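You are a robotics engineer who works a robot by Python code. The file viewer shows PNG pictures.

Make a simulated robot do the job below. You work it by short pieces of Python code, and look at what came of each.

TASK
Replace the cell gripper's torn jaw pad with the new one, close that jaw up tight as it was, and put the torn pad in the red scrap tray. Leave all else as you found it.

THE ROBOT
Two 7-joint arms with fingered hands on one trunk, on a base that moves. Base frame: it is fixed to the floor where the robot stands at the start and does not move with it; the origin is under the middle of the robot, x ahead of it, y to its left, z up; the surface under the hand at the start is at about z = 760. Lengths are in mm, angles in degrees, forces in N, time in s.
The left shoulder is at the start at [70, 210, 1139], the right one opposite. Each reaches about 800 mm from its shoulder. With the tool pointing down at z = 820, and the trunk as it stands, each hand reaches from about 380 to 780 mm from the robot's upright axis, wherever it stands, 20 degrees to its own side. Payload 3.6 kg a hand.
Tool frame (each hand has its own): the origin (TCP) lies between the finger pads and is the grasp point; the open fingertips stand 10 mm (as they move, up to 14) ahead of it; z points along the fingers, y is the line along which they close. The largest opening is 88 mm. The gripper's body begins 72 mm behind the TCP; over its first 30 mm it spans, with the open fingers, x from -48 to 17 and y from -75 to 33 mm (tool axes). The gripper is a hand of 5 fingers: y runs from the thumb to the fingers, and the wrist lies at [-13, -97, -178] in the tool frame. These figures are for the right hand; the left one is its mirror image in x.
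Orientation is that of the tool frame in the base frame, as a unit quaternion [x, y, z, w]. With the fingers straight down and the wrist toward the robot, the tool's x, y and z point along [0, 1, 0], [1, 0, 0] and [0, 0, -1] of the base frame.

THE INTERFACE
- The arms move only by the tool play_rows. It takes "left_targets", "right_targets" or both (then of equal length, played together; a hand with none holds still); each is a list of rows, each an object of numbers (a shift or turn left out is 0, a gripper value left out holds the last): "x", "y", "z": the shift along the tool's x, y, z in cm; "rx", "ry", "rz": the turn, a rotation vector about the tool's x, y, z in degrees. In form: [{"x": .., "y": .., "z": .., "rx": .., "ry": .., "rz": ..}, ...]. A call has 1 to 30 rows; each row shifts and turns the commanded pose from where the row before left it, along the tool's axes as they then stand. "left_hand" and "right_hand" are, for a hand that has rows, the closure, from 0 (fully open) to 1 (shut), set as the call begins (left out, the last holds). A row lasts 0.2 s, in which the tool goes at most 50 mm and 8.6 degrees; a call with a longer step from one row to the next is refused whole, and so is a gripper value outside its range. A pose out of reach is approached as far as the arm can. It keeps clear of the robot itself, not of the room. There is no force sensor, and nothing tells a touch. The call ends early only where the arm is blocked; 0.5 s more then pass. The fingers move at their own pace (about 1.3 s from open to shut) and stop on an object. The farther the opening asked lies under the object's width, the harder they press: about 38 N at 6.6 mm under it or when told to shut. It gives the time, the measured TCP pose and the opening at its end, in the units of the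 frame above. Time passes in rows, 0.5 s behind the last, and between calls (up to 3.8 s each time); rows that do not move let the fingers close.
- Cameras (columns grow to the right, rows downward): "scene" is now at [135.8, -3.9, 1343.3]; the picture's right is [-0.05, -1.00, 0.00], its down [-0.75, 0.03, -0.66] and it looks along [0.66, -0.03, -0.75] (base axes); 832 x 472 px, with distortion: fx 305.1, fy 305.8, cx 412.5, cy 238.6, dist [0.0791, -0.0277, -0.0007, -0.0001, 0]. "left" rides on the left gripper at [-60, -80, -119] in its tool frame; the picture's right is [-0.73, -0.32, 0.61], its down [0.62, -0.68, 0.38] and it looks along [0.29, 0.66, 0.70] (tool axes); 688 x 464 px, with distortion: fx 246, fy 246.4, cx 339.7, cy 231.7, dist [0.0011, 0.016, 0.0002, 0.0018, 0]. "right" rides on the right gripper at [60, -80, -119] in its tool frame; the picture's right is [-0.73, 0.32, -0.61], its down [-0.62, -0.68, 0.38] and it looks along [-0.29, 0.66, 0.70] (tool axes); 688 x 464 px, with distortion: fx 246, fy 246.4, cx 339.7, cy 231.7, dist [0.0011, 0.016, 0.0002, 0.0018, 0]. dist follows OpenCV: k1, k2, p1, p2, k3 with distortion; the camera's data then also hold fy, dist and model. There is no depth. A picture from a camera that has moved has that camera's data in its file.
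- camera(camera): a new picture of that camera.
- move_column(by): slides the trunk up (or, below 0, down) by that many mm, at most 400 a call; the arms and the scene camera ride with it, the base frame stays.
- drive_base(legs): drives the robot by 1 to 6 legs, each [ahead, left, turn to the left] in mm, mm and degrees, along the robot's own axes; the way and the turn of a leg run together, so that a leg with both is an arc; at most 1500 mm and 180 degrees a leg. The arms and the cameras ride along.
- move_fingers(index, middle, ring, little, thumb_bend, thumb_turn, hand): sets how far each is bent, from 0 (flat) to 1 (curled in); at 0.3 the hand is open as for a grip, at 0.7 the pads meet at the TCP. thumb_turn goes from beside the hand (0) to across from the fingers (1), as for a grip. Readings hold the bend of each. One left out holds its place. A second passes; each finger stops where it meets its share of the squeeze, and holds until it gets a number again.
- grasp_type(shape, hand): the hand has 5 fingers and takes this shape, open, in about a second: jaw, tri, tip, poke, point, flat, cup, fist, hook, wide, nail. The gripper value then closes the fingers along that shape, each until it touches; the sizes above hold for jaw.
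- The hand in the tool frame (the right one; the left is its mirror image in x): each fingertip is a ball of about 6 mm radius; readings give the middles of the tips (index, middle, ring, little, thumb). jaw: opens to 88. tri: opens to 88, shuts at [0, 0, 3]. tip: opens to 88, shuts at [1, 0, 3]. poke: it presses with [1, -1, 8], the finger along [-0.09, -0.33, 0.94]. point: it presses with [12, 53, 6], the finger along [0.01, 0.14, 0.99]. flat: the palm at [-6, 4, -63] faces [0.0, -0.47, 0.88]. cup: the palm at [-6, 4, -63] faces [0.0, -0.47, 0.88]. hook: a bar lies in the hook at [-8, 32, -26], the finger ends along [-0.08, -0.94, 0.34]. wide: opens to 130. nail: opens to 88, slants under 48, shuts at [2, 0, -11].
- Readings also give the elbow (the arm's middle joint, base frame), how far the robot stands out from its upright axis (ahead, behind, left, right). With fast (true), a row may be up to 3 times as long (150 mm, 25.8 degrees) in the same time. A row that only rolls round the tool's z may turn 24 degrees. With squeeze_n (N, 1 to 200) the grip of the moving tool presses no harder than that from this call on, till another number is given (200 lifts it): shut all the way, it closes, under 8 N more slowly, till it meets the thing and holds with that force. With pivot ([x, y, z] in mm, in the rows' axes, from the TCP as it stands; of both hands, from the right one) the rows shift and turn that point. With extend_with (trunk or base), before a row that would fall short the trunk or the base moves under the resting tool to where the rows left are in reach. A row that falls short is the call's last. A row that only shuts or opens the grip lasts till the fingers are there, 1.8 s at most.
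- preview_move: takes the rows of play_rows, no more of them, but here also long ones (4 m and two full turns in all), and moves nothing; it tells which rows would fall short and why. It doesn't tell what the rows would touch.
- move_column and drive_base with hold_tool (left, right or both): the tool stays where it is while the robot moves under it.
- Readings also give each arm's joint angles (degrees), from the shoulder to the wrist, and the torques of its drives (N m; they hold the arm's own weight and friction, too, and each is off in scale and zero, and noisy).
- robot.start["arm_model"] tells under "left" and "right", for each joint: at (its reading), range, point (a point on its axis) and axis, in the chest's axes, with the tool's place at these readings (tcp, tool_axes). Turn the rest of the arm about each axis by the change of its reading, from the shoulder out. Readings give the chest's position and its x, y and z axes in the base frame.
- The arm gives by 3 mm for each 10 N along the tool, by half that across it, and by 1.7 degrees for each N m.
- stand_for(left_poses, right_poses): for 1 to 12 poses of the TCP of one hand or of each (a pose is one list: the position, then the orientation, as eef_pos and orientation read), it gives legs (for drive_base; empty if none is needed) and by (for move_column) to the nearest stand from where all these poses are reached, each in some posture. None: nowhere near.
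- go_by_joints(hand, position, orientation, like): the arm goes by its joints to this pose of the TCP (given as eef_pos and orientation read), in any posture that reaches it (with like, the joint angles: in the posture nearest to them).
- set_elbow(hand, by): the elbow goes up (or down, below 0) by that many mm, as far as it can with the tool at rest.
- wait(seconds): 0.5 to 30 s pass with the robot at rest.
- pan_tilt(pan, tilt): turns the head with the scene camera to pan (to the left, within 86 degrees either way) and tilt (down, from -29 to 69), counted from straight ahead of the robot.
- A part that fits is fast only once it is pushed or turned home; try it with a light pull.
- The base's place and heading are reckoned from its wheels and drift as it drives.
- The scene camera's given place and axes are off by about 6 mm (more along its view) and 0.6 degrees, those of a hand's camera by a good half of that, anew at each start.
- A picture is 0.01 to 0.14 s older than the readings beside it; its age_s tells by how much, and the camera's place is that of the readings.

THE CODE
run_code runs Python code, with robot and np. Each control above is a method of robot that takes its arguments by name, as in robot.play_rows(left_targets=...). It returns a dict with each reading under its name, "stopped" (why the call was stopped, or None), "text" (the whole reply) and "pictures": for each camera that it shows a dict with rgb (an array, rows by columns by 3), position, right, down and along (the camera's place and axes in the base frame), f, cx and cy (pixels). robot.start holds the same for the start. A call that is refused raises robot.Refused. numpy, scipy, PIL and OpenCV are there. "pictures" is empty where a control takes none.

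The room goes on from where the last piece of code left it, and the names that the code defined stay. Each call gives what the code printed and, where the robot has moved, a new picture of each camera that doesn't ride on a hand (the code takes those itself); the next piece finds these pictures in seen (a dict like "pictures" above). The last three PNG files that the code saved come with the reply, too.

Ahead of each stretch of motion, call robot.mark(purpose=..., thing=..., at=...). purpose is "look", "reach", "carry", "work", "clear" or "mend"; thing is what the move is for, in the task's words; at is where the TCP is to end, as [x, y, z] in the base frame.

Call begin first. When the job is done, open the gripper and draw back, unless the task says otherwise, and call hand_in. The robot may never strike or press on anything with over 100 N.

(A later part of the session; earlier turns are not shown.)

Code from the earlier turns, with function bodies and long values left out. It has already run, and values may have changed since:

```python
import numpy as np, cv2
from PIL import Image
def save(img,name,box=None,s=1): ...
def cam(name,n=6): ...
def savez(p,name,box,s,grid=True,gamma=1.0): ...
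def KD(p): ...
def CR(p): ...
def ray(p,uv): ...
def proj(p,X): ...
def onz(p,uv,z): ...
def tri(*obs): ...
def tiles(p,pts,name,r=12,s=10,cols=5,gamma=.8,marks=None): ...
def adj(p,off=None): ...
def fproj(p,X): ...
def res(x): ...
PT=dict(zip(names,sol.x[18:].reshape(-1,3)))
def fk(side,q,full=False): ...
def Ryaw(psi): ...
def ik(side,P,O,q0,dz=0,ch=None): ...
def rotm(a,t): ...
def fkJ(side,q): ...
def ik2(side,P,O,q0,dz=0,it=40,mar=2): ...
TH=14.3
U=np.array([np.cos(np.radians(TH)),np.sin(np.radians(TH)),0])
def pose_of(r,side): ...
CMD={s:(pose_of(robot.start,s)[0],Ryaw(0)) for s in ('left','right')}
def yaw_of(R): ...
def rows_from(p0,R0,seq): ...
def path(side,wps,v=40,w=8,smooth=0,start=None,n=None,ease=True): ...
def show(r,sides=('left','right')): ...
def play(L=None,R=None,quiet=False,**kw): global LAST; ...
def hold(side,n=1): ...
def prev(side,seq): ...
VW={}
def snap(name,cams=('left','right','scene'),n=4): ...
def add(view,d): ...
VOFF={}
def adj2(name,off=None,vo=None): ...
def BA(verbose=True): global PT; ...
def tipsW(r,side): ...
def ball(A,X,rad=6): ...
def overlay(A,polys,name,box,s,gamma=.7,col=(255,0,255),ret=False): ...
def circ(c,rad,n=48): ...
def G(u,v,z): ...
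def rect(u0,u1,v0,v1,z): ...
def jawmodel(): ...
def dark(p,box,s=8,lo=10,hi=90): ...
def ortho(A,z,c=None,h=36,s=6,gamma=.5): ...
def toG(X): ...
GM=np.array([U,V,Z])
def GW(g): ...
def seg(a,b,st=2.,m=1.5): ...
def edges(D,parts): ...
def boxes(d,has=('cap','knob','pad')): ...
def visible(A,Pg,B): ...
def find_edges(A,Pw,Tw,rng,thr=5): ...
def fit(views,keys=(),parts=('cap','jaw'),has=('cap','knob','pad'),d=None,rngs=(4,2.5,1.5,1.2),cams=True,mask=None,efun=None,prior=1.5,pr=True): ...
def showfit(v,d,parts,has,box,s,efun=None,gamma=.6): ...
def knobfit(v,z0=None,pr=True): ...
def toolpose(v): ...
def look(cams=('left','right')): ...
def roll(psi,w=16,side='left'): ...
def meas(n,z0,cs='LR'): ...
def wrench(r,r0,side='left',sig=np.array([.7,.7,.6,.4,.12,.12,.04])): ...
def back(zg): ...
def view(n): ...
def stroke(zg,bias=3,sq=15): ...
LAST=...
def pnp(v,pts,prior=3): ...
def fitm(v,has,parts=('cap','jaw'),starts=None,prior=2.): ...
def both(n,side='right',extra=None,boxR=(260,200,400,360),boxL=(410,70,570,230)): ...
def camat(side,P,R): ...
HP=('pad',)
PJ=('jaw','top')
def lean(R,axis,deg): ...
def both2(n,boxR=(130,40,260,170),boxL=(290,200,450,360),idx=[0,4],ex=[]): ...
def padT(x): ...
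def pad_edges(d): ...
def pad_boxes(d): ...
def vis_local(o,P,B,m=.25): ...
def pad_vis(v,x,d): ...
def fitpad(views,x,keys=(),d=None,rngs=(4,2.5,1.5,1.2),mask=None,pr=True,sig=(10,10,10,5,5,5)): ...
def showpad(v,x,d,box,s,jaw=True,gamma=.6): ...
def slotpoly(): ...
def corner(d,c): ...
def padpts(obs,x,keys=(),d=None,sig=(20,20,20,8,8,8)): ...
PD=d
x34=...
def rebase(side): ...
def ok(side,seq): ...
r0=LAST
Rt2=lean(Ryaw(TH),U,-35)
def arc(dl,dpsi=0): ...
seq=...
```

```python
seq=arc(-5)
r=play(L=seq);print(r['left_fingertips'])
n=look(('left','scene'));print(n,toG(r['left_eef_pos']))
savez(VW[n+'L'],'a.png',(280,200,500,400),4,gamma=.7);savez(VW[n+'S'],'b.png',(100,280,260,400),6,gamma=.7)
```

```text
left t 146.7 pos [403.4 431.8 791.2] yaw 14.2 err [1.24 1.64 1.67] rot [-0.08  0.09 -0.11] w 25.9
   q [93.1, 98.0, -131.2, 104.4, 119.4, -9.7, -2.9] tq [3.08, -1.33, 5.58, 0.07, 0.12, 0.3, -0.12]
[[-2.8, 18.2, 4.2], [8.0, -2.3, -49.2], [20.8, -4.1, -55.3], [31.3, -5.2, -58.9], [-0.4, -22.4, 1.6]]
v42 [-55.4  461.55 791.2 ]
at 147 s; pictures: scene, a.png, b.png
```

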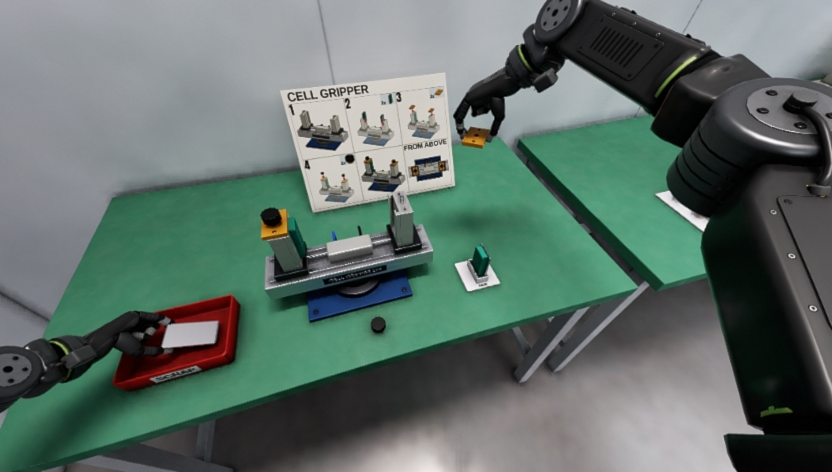

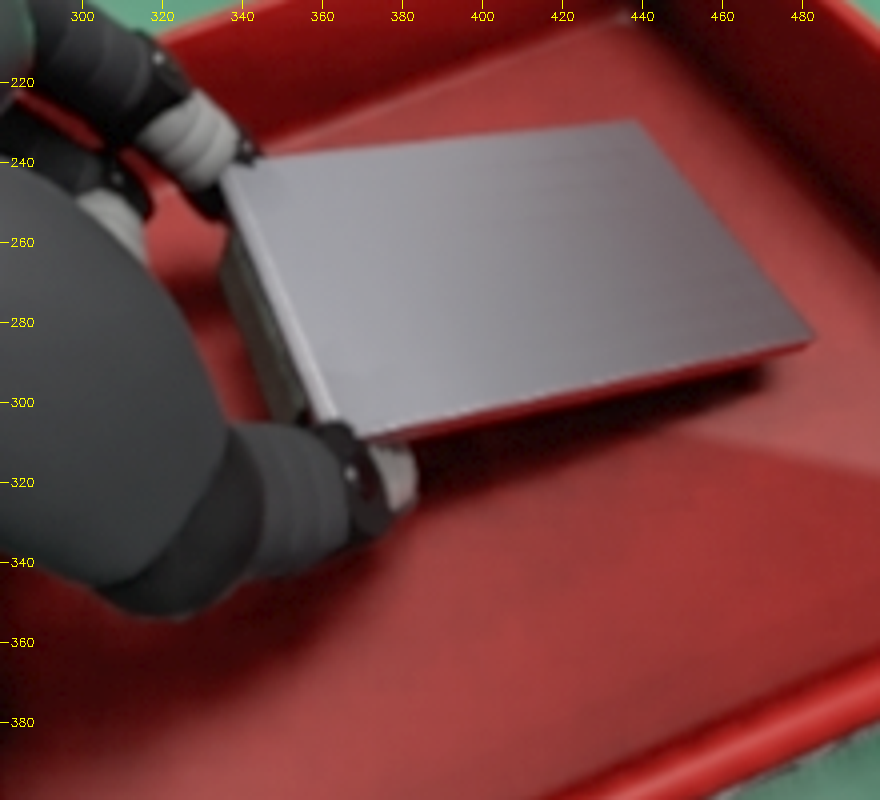

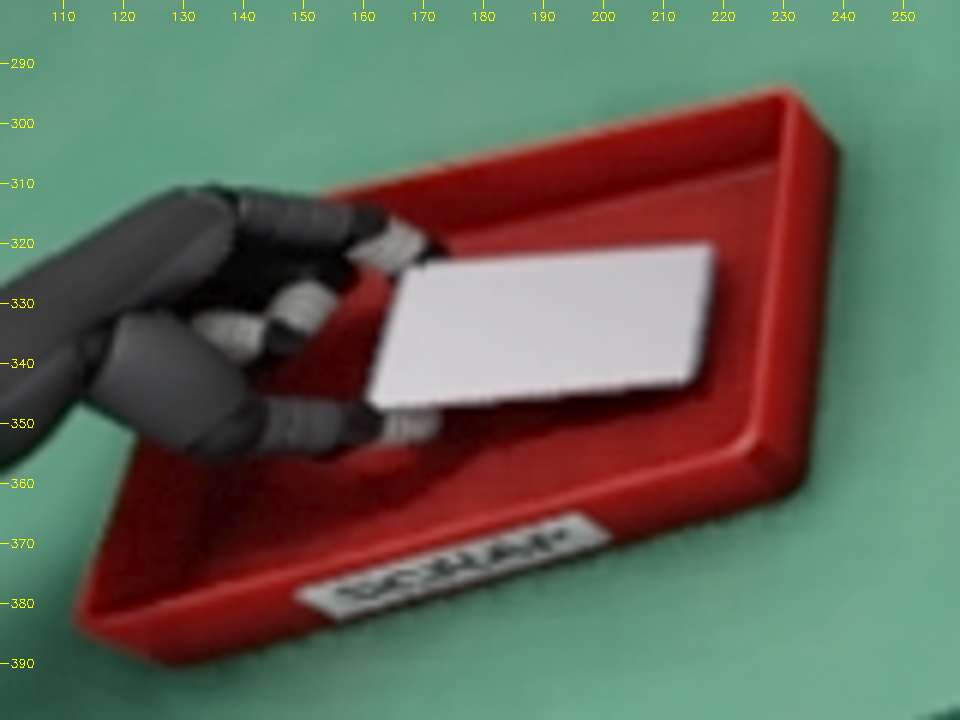

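```python
robot.mark(purpose='clear',thing="torn pad",at=G(-57,450,870).round().tolist())
r=play(L=hold('left'),left_hand=0.38)
n=look(('left','scene','right'));print(n)
fit([n+'R'],parts=PJ,has=(),rngs=(5,3,1.5,1.2))
savez(VW['v38R'],'b.png',(0,285,150,405),8,gamma=.8)
savez(VW[n+'L'],'a.png',(280,200,500,400),4,gamma=.7)
```

```text
left t 148.6 pos [403.2 432.1 791. ] yaw 14.2 err [1.04 1.94 1.47] rot [ 0.16  0.22 -0.06] w 54.1
   q [92.8, 97.8, -131.0, 104.4, 119.0, -9.6, -2.5] tq [3.94, -0.72, 5.95, 0.28, 0.14, 0.37, -0.03]
v43
v43R 237 med 0.25 [-3.4  -2.49 -0.12 -0.43  0.23 -0.56]
at 149 s; pictures: scene, b.png, a.png
```

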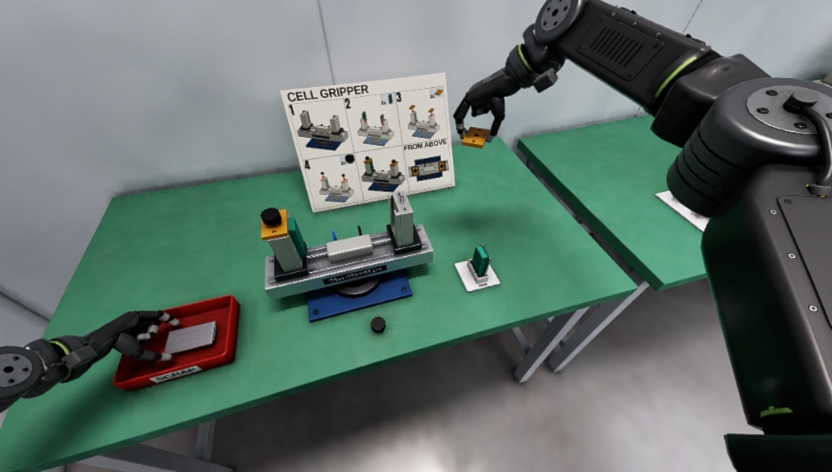

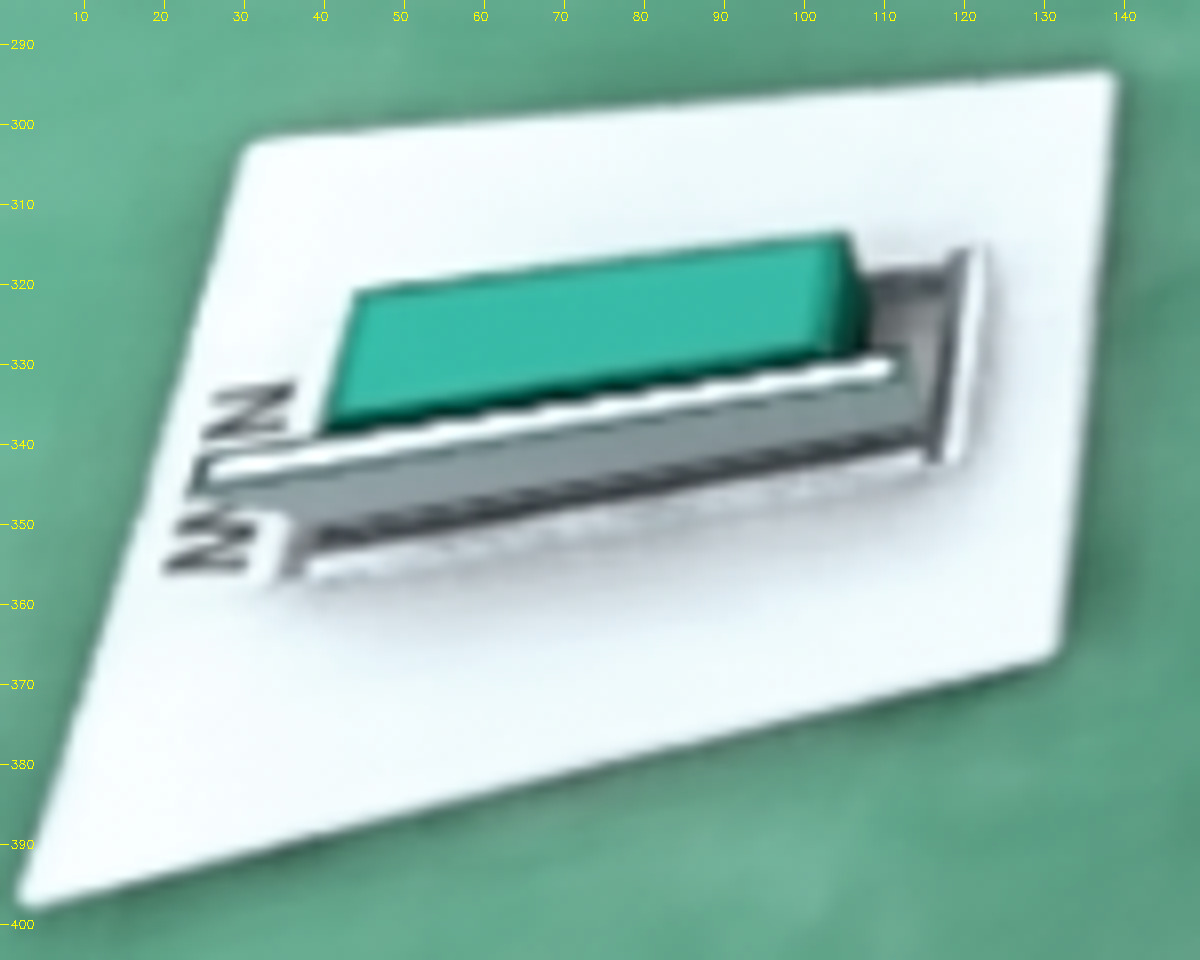

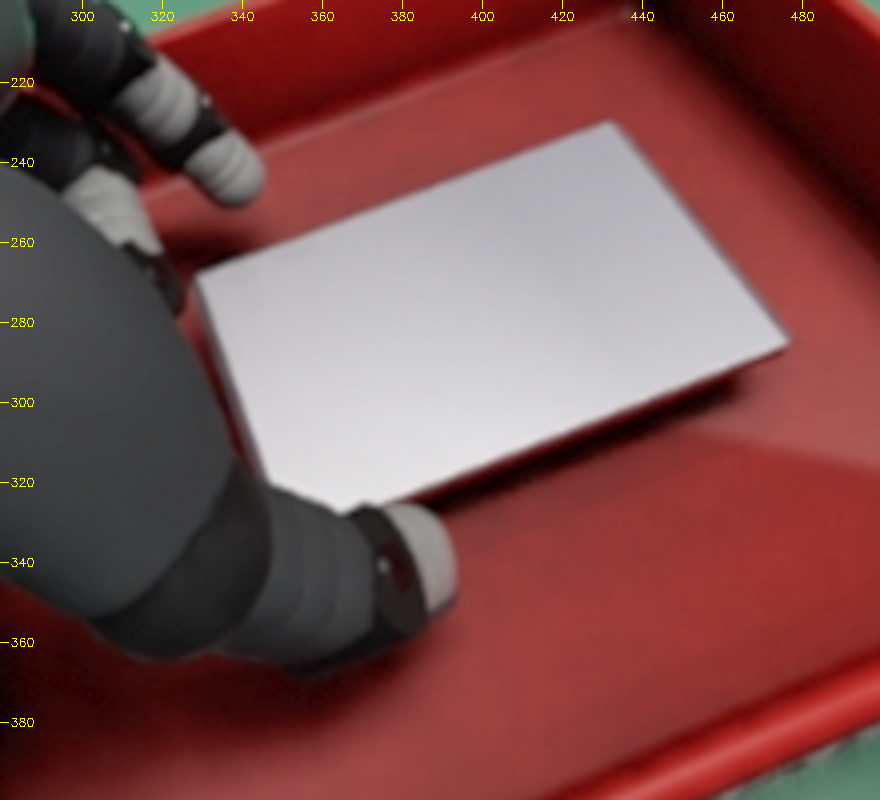

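```python
Rp=lean(Ryaw(TH),U,-10)
wps=[(G(-60,455,860),lean(Ryaw(TH),U,-25)),(G(-112,320,900),lean(Ryaw(-10),U,-12)),(G(-118,170,905),lean(Ryaw(-12),U,-10)),(G(-112,-50,905),lean(Ryaw(5),U,-10)),(G(-74,-150,890),Rp),(G(-71.5,-153,872),Rp)]
seq=path('left',wps,v=42,smooth=3);print(len(seq))
full=seq+[(G(-71.5,-153,z),Rp) for z in (850,836)]
print(ok('left',full))
q=np.array(LAST['left_joint angles'])
for P,R in full:
    q,e=ik2('left',P,R,q);print(toG(P).round(),q.round(),round(e,1))
```

```text
19
True
[-58. 458. 809.] [  83.   99. -119.  107.  103.  -11.   14.] 0.1
[-63. 447. 841.] [  81.  102. -111.  114.   84.  -18.   31.] 0.0
[-71. 425. 864.] [  82.  104. -107.  121.   75.  -24.   38.] 0.1
[-84. 393. 878.] [  83.  103. -106.  127.   66.  -28.   43.] 0.1
[-97. 357. 889.] [  84.  101. -105.  134.   58.  -33.   48.] 0.0
[-107.  320.  896.] [  85.   97. -105.  138.   51.  -38.   54.] 0.0
[-113.  282.  901.] [  86.   90. -105.  141.   45.  -44.   62.] 0.1
[-115.  242.  903.] [  87.   81. -105.  142.   40.  -50.   71.] 2.0
[-116.  202.  904.] [  87.   71. -104.  142.   37.  -57.   79.] 0.2
[-117.  162.  905.] [  86.   61. -103.  140.   36.  -63.   86.] 0.1
[-117.  122.  905.] [  86.   51. -101.  137.   36.  -70.   93.] 0.1
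[-116.   83.  905.] [  85.   41. -100.  132.   37.  -75.   98.] 0.0
[-115.   43.  905.] [  86.   32. -100.  126.   39.  -79.  103.] 0.2
[-113.    3.  905.] [  91.   22. -104.  119.   43.  -78.  111.] 0.1
[-109.  -36.  904.] [  92.   14. -104.  110.   46.  -79.  113.] 0.2
[-101.  -74.  901.] [  91.    6. -104.  100.   49.  -79.  114.] 0.0
[ -89. -110.  894.] [  90.   -1. -103.   88.   51.  -78.  112.] 0.0
[ -77. -139.  880.] [  87.   -7. -103.   77.   51.  -76.  110.] 0.0
[ -72. -153.  872.] [  86.  -11. -104.   70.   51.  -75.  109.] 0.0
[ -72. -153.  850.] [  84.  -11. -105.   69.   50.  -73.  110.] 0.0
[ -72. -153.  836.] [  82.  -12. -106.   67.   49.  -72.  110.] 0.3
at 149 s; pictures: scene
```

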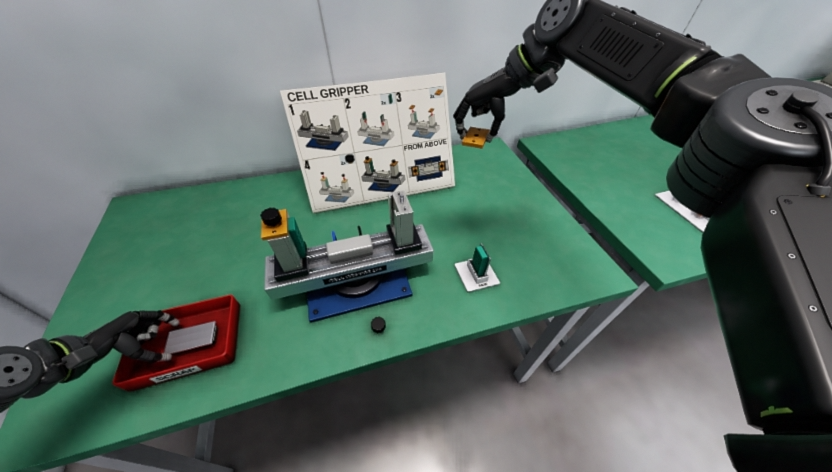

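```python
robot.mark(purpose='reach',thing="new pad",at=G(-71.5,-153,836).round().tolist())
r=play(L=seq);print(r['left_fingertips'])
n=look(('left','scene','right'));print(n,toG(r['left_eef_pos']))
savez(VW[n+'L'],'a.png',(290,200,490,400),5,gamma=.7);savez(VW[n+'R'],'b.png',(0,200,240,420),4,gamma=.7)
```

```text
left t 153.8 pos [ 540.4 -167.4  873.2] yaw 14.3 err [0.81 0.29 1.2 ] rot [0.1  0.05 0.05] w 53.8
   q [84.6, -9.5, -100.7, 72.4, 48.7, -77.7, 108.5] tq [14.61, -0.5, 6.03, -0.13, -0.42, -0.01, -0.02]
[[0.6, 33.6, 3.3], [8.5, -3.1, -40.0], [20.8, -6.1, -46.4], [31.5, -7.3, -51.9], [-0.3, -34.6, 2.3]]
v44 [ -70.64 -152.92  873.2 ]
at 154 s; pictures: scene, a.png, b.png
```

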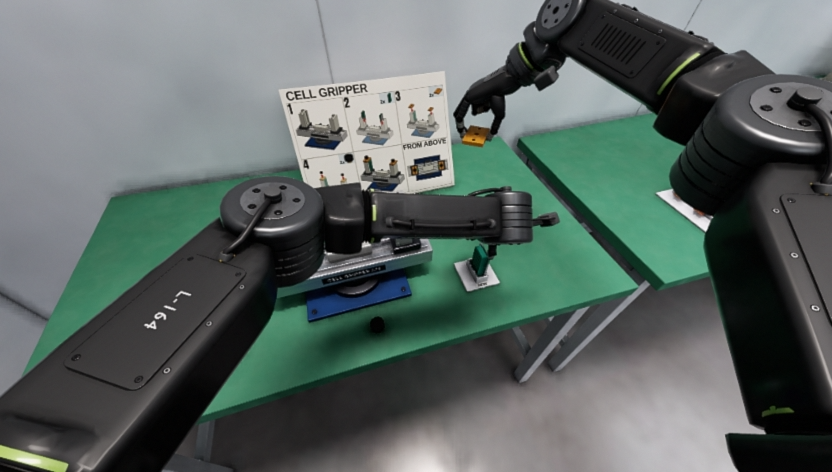

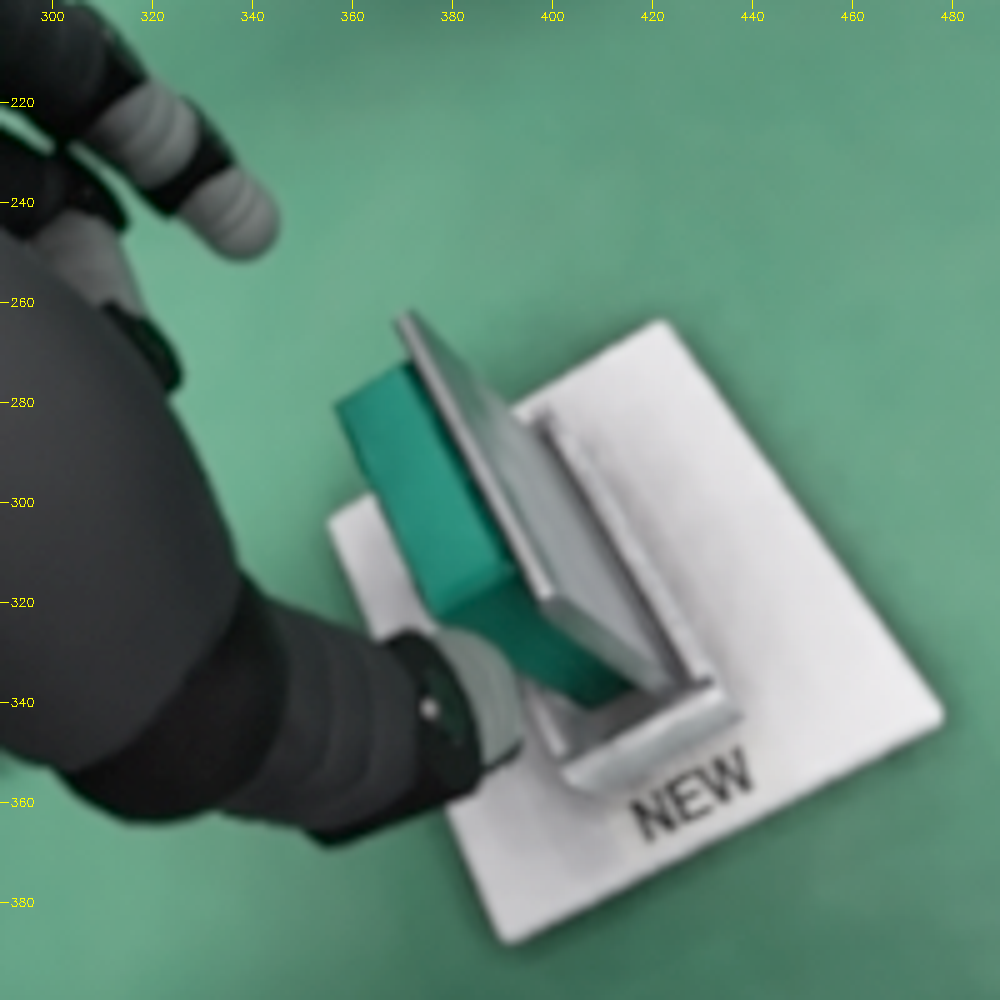

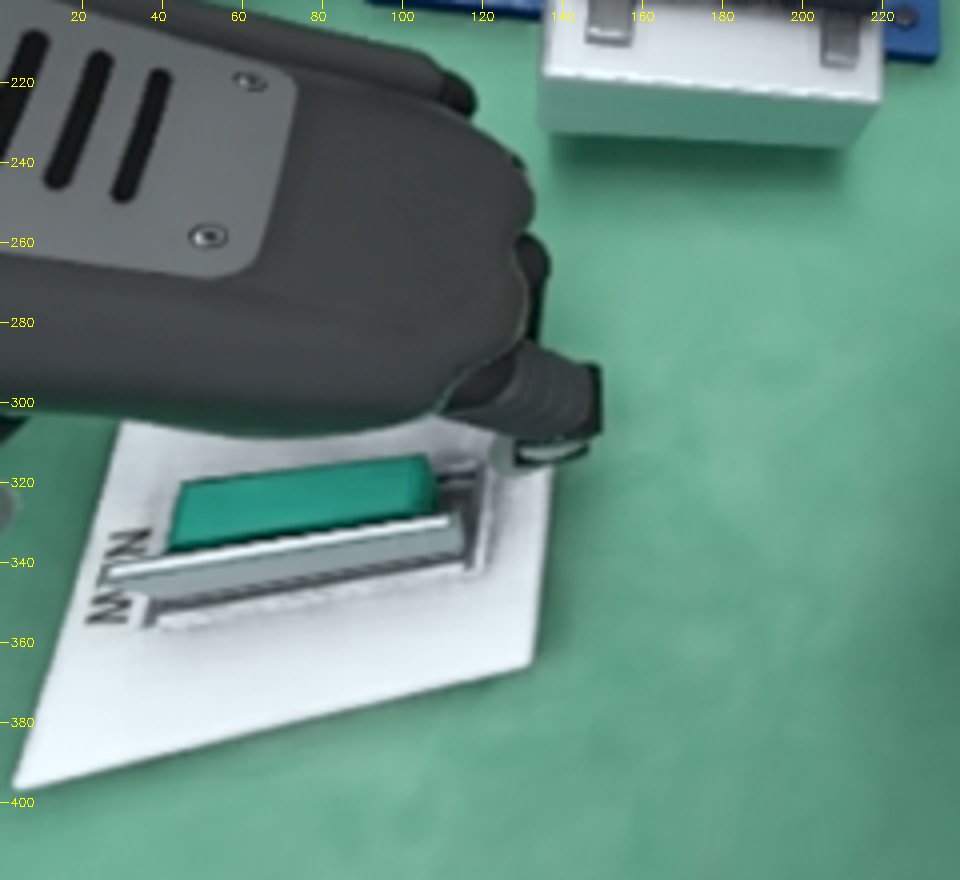

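```python
cardG={k:toG(PT[k]) for k in ('card nl','card nr','card fl','card fr')};print(cardG)
pnp('v44L',[(cardG['card fr'],(422,263)),(cardG['card nr'],(478.7,342.7)),(cardG['card nl'],(391,388.8)),(cardG['card fl'],(354.5,304))],prior=1.5);print(VOFF['v44L'])
VOFF['c38R']=VOFF['v38R'].copy();VW['c38R']=VW['v38R']
pnp('c38R',[(cardG['card fr'],(131.5,366.5)),(cardG['card nr'],(1.5,398.3)),(cardG['card nl'],(30,302)),(cardG['card fl'],(139,293.3)),((-31.9,-13.1,964.3),(157.5,110)),((31.9,-13.1,964.3),(240,135.5))],prior=2.5);print(VOFF['c38R'])
obs=[('v44L',('p',1,-1,1),(371.8,261.4)),('v44L',('p',1,1,1),(368,263.8)),('v44L',('p',-1,-1,1),(400.3,318)),('v44L',('p',-1,1,1),(396.8,319.8)),('v44L',('r',1,1,1),(356.3,280.5)),('v44L',('r',-1,1,1),(377,323)),
('c38R',('r',-1,1,1),(43.7,321)),('c38R',('r',1,1,1),(105,313.5)),('c38R',('p',1,-1,1),(112,332)),('c38R',('p',1,1,1),(111.5,328)),('c38R',('p',-1,-1,1),(23.5,346)),('c38R',('p',-1,1,1),(24.3,341.7))]
xn,dn=padpts(obs,[-71,-164.5,765,0,0,0],sig=(20,20,20,.5,.5,3))
Image.fromarray(np.hstack([showpad('c38R',xn,PD,(0,270,150,400),5,jaw=False),showpad('v44L',xn,PD,(330,240,480,370),5,jaw=False)])).save('a.png')
p44,R44=toolpose('v44L');p36,R36=toolpose('v36L')
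top36=np.array([x34[0],x34[1],963.6]);print('old grip: tool - plate top',toG(p36)-top36)
top44=xn[:3]+[0,0,78];print('now',toG(p44)-top44, 'top',top44)
```

```text
{'card nl': array([-111.23, -117.92,  763.82]), 'card nr': array([-111.39, -198.1 ,  764.57]), 'card fl': array([ -31.2 , -117.62,  764.37]), 'card fr': array([ -31.49, -197.68,  764.91])}
[ 1.38 -0.71  0.45  0.09  0.18  0.11]
[-2.44  1.19  0.48 -0.15 -0.12 -0.01]
pts [ -71.62 -165.35  767.22   -0.43    0.26    0.01] {} res [-0.3 -0.1  0.3 -0.5  1.6 -0.5  1.1  0.   0.4  0.9 -1.8 -0.9  1.  -0.8 -1.3 -0.3 -0.9 -0.5  0.1  0.1 -0.2 -0.4  0.2 -0.2] sd [0.52 0.64 0.24 0.47 0.39 0.21]
old grip: tool - plate top [ 1.78 11.97 -9.41]
now [ 1.33 10.54 27.23] top [ -71.62 -165.35  845.22]
at 154 s; pictures: a.png
```

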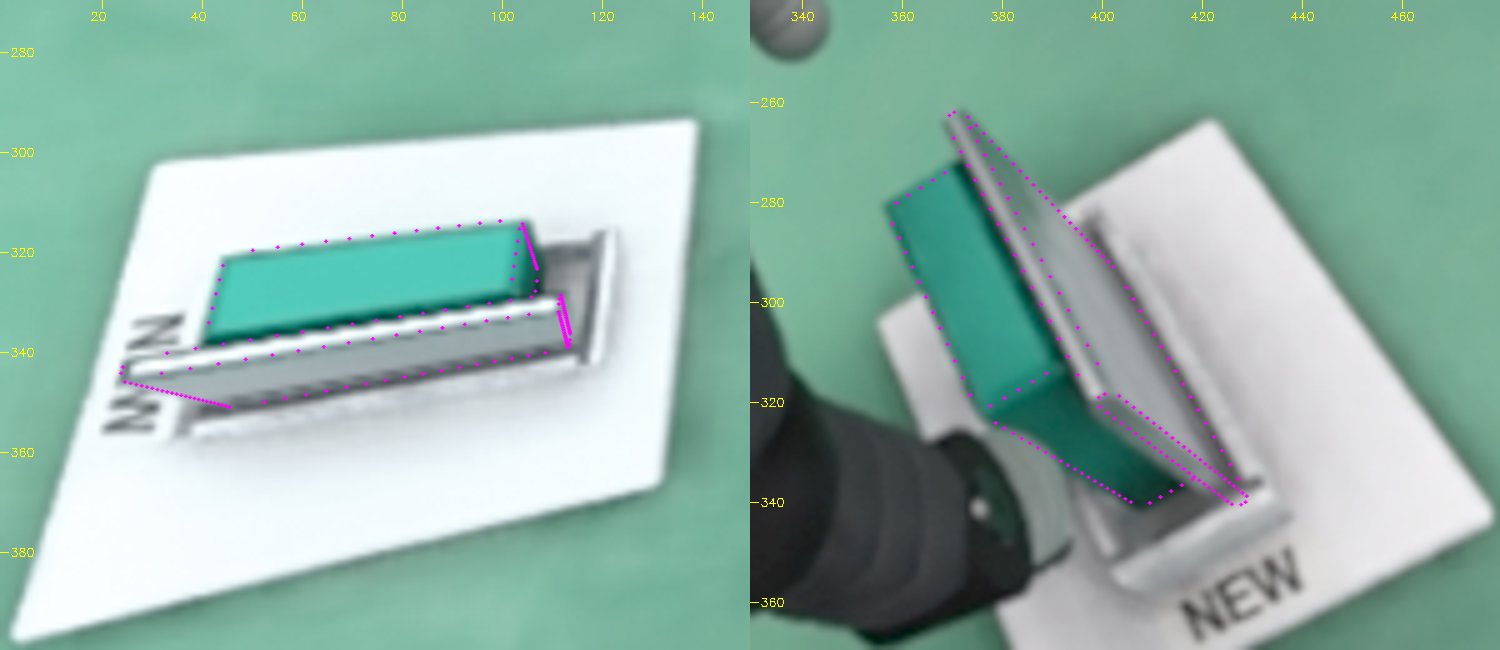

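```python
r=play(L=path('left',[(G(-71.5,-151.7,835.5),Rp)],v=10));print(r['left_fingertips'])
n=look(('left',));print(n,toG(r['left_eef_pos']))
box=(310,220,420,340)
Image.fromarray(np.hstack([overlay(adj2(v),[],'',box,5,gamma=.6,ret=True) for v in ('v36L',n+'L')])).save('a.png')
```

```text
left t 155.3 pos [ 538.2 -164.7  836.4] yaw 14.2 err [-1.07  1.73  0.9 ] rot [ 0.01  0.1  -0.12] w 53.8
   q [78.7, -9.6, -100.1, 70.1, 43.0, -76.6, 107.8] tq [13.75, -1.35, 5.51, 0.21, -0.46, 0.04, 0.01]
[[0.6, 33.6, 3.3], [8.5, -3.1, -40.0], [20.8, -6.1, -46.4], [31.5, -7.3, -51.9], [-0.3, -34.6, 2.3]]
v45 [ -72.11 -149.76  836.4 ]
at 155 s; pictures: scene, a.png
```

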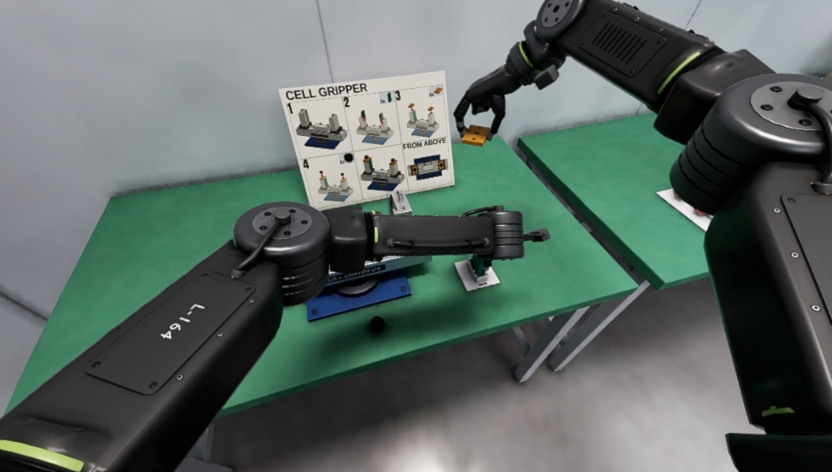

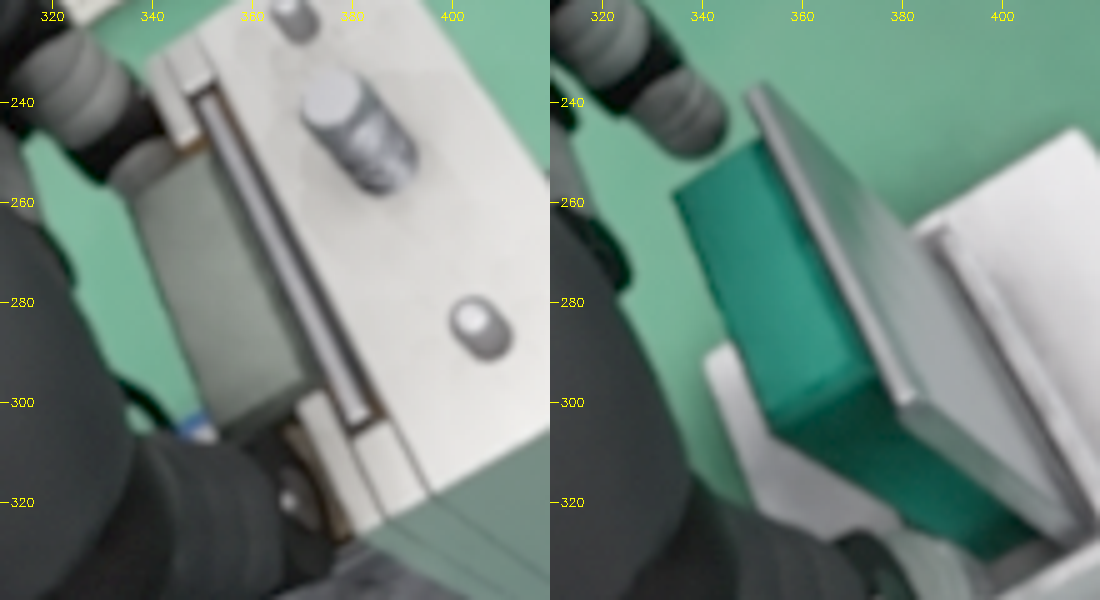

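```python
r=play(L=hold('left'),left_hand=1.0,squeeze_n=18);print(r['left_fingertips'])
n0=look(('left',))
if 22<r['left_grip_width']<33:
    robot.mark(purpose='carry',thing="new pad",at=G(0,26,1042).round().tolist())
    r=play(L=path('left',[(G(-71.5,-151.7,868),Rp)],v=8));print(r['left_fingertips'])
n=look(('left','right'));print(n)
box=(310,220,440,360)
Image.fromarray(np.hstack([overlay(adj2(v),[],'',box,4,gamma=.6,ret=True) for v in ('v38L',n0+'L',n+'L')])).save('a.png')
```

```text
left t 157.4 pos [ 539.6 -163.7  835.6] yaw 14.8 err [0.33 2.73 0.1 ] rot [0.17 0.18 0.52] w 31.8
   q [78.6, -9.6, -100.1, 69.9, 43.1, -76.9, 108.0] tq [14.77, -4.33, 6.94, 0.74, -0.65, 0.92, -0.07]
[[-10.8, 17.4, 3.4], [6.3, -3.9, -46.8], [21.1, -5.9, -51.4], [29.8, -7.1, -56.4], [-4.0, -22.1, 1.7]]
left t 159.3 pos [ 538.8 -165.5  868.1] yaw 14.2 err [-0.47  0.93  0.1 ] rot [-0.01  0.26 -0.13] w 26.8
   q [81.4, -8.6, -97.2, 72.8, 44.9, -79.8, 106.4] tq [14.57, -1.68, 6.39, -0.15, -0.54, 0.06, 0.0]
[[-5.2, 19.0, 4.0], [6.7, -1.2, -49.8], [21.4, -4.1, -55.0], [31.6, -5.2, -60.5], [-3.6, -20.8, 2.0]]
v47
at 159 s; pictures: scene, a.png
```

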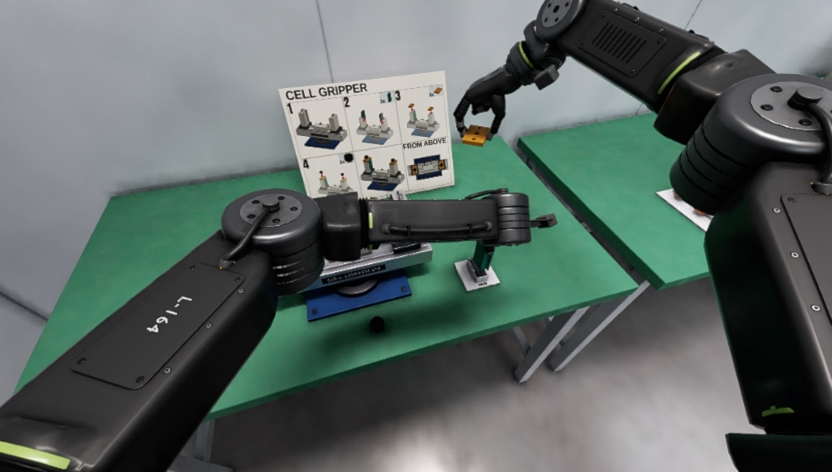

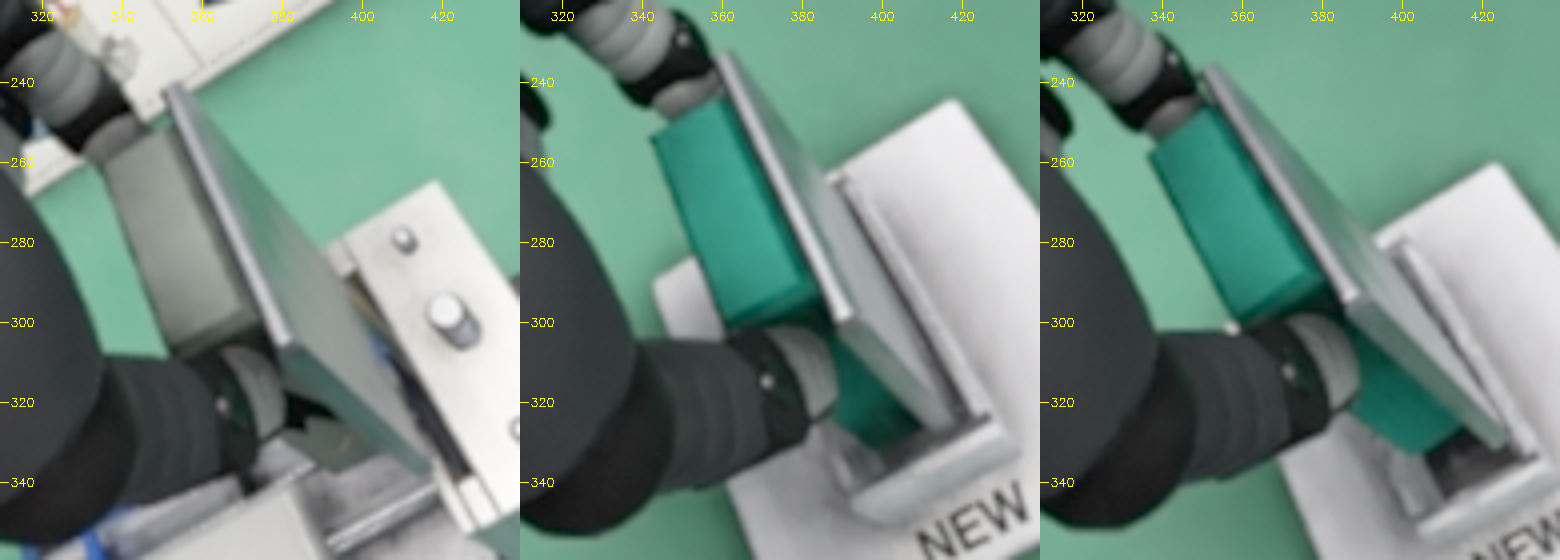

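```python
VOFF['v47L']=VOFF['v44L'].copy();VOFF['v47R']=VOFF['c38R'].copy()
savez(VW['v47L'],'a.png',(320,220,450,360),7,gamma=.7);savez(VW['v47R'],'b.png',(0,250,180,410),5,gamma=.7);print(LAST['text'][:520])
```

```text
clock: 159.3
left_eef_pos: [538.8, -165.5, 868.1]
left_orientation: [0.612, 0.786, -0.055, 0.067]
left_grip_width: 26.8
left_shape: tip
left_bend: [0.58, 1.0, 1.0, 1.0, 0.56, 0.99]
left_fingertips: [[-5.2, 19.0, 4.0], [6.7, -1.2, -49.8], [21.4, -4.1, -55.0], [31.6, -5.2, -60.5], [-3.6, -20.8, 2.0]]
left_joint angles: [81.4, -8.6, -97.2, 72.8, 44.9, -79.8, 106.4]
left_joint torques: [14.57, -1.68, 6.39, -0.15, -0.54, 0.06, 0.0]
left_elbow: [365.2, 137.1, 1087.4]
right_eef_pos: [672.4, -152.3, 1039.3]
right_orientati
at 159 s; pictures: a.png, b.png
```

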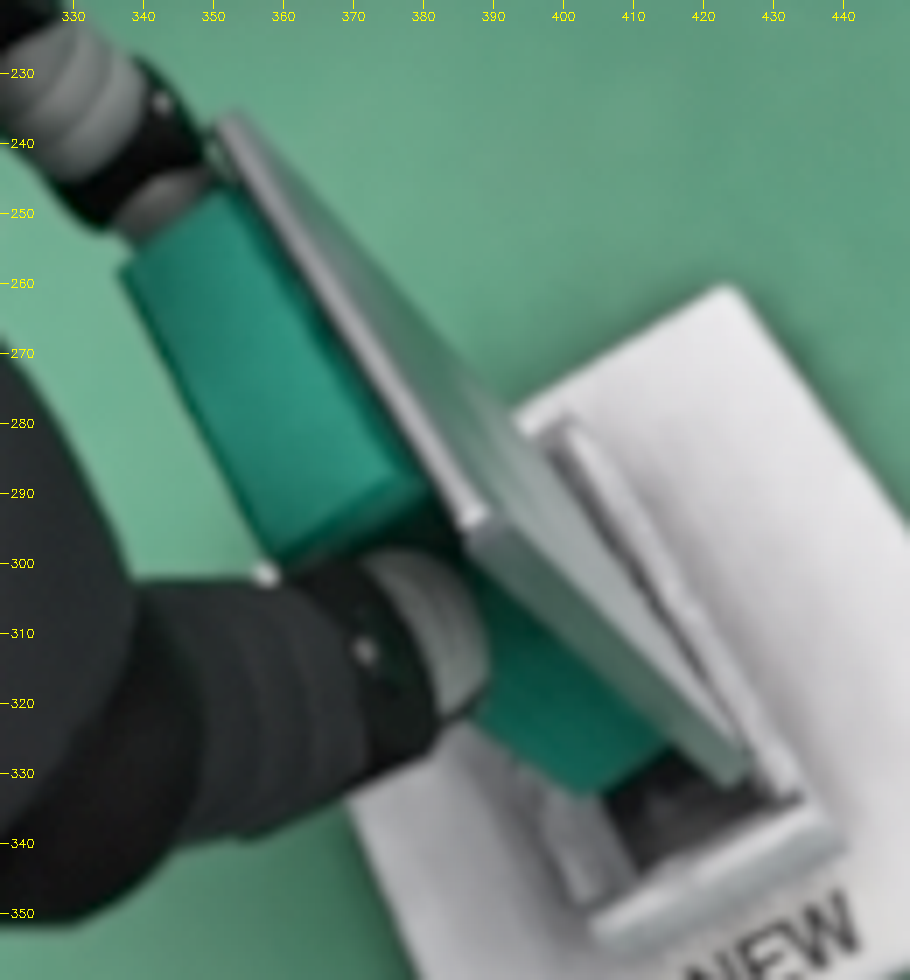

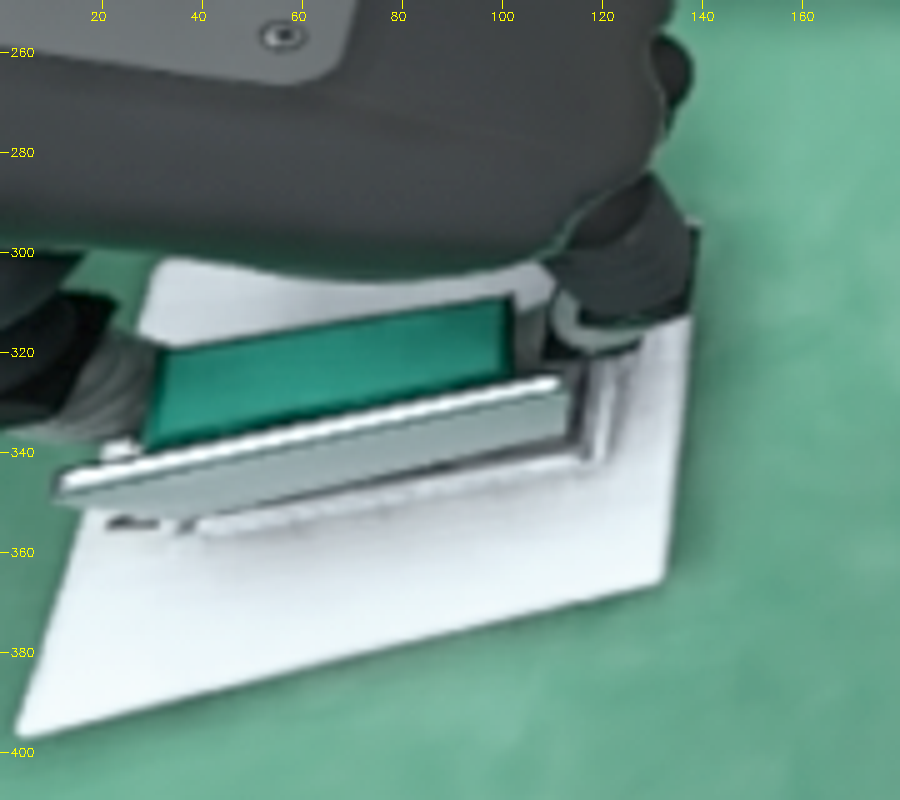

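```python
pnp('v47L',[(cardG['card fr'],(423.3,259.8))],prior=1.);VOFF['v47L']=VOFF['v44L']*0.5+VOFF['v47L']*.5
pnp('v47R',[(cardG['card fr'],(132.3,365.7)),(cardG['card nr'],(2.5,397.3)),(cardG['card nl'],(31,301.3))],prior=2.);print(VOFF['v47L'],VOFF['v47R'])
obs=[('v47L',('p',1,-1,1),(353.5,235)),('v47L',('p',1,1,1),(349.8,237.3)),('v47L',('p',-1,-1,1),(389.5,293)),('v47L',('p',-1,1,1),(386,295.5)),('v47L',('r',1,1,1),(336.2,258)),('v47L',('r',-1,1,1),(358.5,300)),('v47L',('p',-1,-1,0),(427,329.5)),('v47L',('p',-1,1,0),(424,332)),('v47L',('r',-1,1,0),(402.5,333.5)),
('v47R',('r',-1,1,1),(32,320)),('v47R',('r',1,1,1),(101.5,308.5)),('v47R',('p',1,-1,1),(112,328)),('v47R',('p',1,1,1),(111.5,323.7)),('v47R',('p',-1,-1,1),(10,348.7)),('v47R',('p',-1,1,1),(11.5,343.7))]
x47,dn=padpts(obs,[-71,-164.5,800,0,0,0],keys=('w','t','rw','rv','r1','r0'))
Image.fromarray(np.hstack([showpad('v47R',x47,dn,(0,270,150,400),5,jaw=False),showpad('v47L',x47,dn,(320,220,470,350),5,jaw=False)])).save('a.png')
def inhand(v,x):
    p,R=toolpose(v);Rq,t=padT(x);Rg=GM@R;return Rg.T@(t-toG(p)),Rg.T@Rq
t,R=inhand('v47L',x47);print(t,[R.T@(np.array(f)-t) for f in np.array(LAST['left_fingertips'])[[0,4]]])
```

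```text
[ 0.77 -0.09  0.17  0.02  0.1   0.06] [-1.27  0.34 -1.2  -0.24 -0.22  0.01]
pts [ -73.33 -167.43  799.3     0.33    2.39    4.25] {'w': 22.43, 't': 1.34, 'rw': 16.03, 'rv': 14.76, 'r1': 77.81, 'r0': 2.17} res [-0.7  0.2 -0.5  0.5  0.2 -0.2 -0.7  0.4 -0.3 -0.2 -0.5  0.9  0.1  0.3 -0.1 -0.1  0.1 -0.1  0.3  0.3 -0.3  0.9 -0.1  0.3  0.5  1.   0.5  0.3 -0.1
  0.9] sd [0.2  0.19 0.2  0.14 0.15 0.19]
[-3.82 -1.05 70.  ] [array([18.41,  8.93, 65.88]), array([-21.15,  13.96,  66.12])]
at 159 s; pictures: a.png
```

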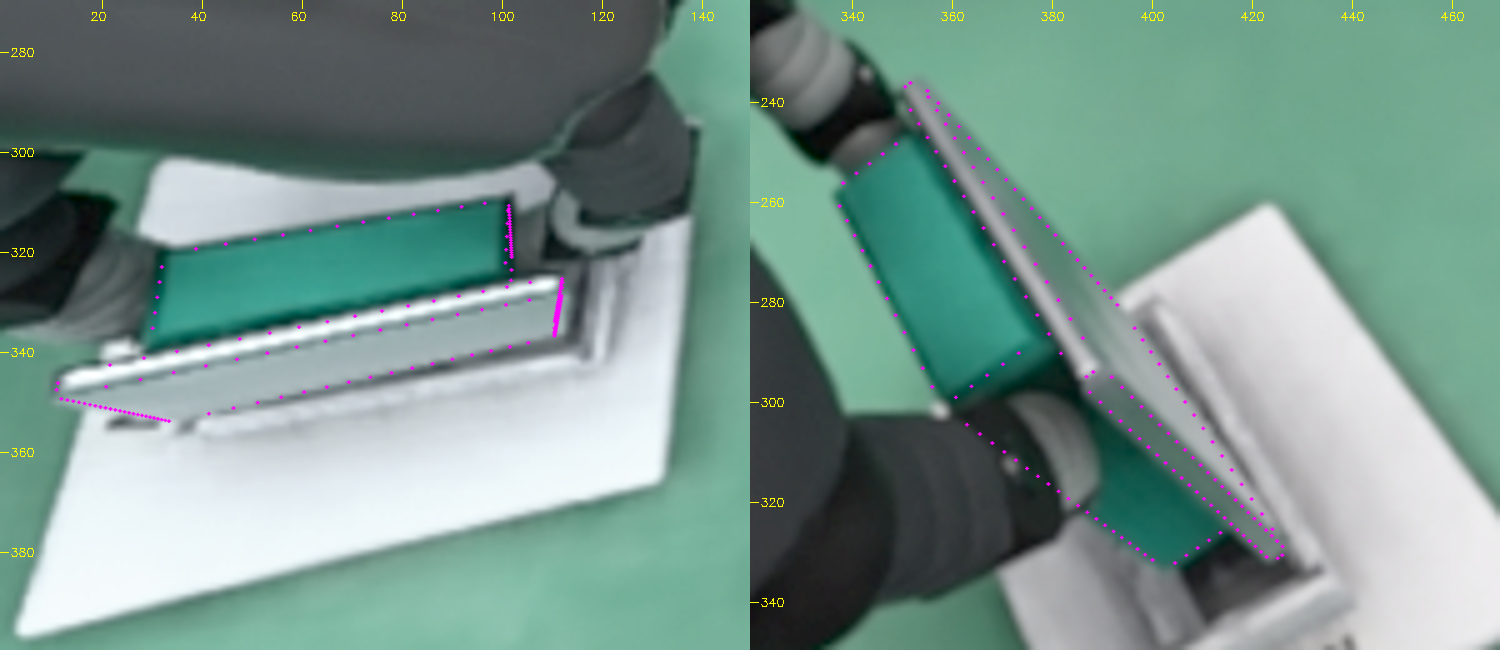

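```python
PD.update(t=1.4,rv=15.,r1=77.5)
def cmd_for(x_now,x_goal,cmd=None):
    """commanded tool pose that takes the held pad from x_now to x_goal"""
    P,R=cmd or CMD['left'];R0,t0=padT(x_now);R1,t1=padT(x_goal);M=GM.T@R1@R0.T@GM
    return GW(t1)+M@(P-GW(t0)),M@R
Pg_,Rg_=cmd_for(x47,[0,14.1,975,0,0,0]);print(toG(Pg_),yaw_of(Rg_))
seq=path('left',[(G(-73,-115,940),Rp),(G(-72,-20,1045),Rg_),(G(-25,20,1065),Rg_),(Pg_,Rg_)],v=24,smooth=3);print(len(seq),[toG(p).round().tolist() for p,R in seq])
if ok('left',seq):
    r=play(L=seq);print(r['left_fingertips'])
    n=look(('left','right','scene'));print(n)
    VOFF[n+'R']=VOFF['v43R'].copy();VOFF[n+'L']=VOFF['v38L'].copy()
    fit([n+'L'],parts=PJ,has=HP,rngs=(4,2,1.2));fit([n+'R'],parts=PJ,has=HP,rngs=(3,2,1.2))
    xg=np.array([0,14.1,975,0,0,0])
    Image.fromarray(np.hstack([showpad(n+'R',xg,PD,(130,0,290,160),5),showpad(n+'L',xg,PD,(320,220,480,380),5)])).save('a.png')
```

```text
[   0.15   30.15 1043.65] 10.053864917705214
15 [[-72.0, -146.0, 878.0], [-72.0, -136.0, 899.0], [-73.0, -125.0, 919.0], [-73.0, -113.0, 938.0], [-73.0, -100.0, 957.0], [-73.0, -84.0, 974.0], [-73.0, -69.0, 991.0], [-72.0, -54.0, 1008.0], [-72.0, -38.0, 1025.0], [-67.0, -23.0, 1039.0], [-57.0, -8.0, 1050.0], [-42.0, 5.0, 1057.0], [-25.0, 17.0, 1057.0], [-8.0, 26.0, 1050.0], [0.0, 30.0, 1044.0]]
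left t 163.6 pos [ 564.6   27.9 1044.2] yaw 9.9 err [0.82 0.42 0.55] rot [-0.01  0.26 -0.17] w 24.5
   q [120.3, 24.3, -113.3, 102.9, 73.7, -64.1, 97.9] tq [13.8, -0.41, 6.73, -2.97, -0.51, 0.17, -0.03]
[[-0.4, 19.5, 2.7], [6.7, -1.2, -49.8], [21.4, -4.1, -55.0], [31.6, -5.2, -60.5], [-1.0, -20.9, 2.0]]
v48
v48L 189 med 0.17 [-0.66 -0.55  1.41 -0.05  0.08 -0.23]
v48R 227 med 0.28 [-4.25 -2.71 -1.2  -0.42  0.43 -0.54]
at 164 s; pictures: scene, a.png
```

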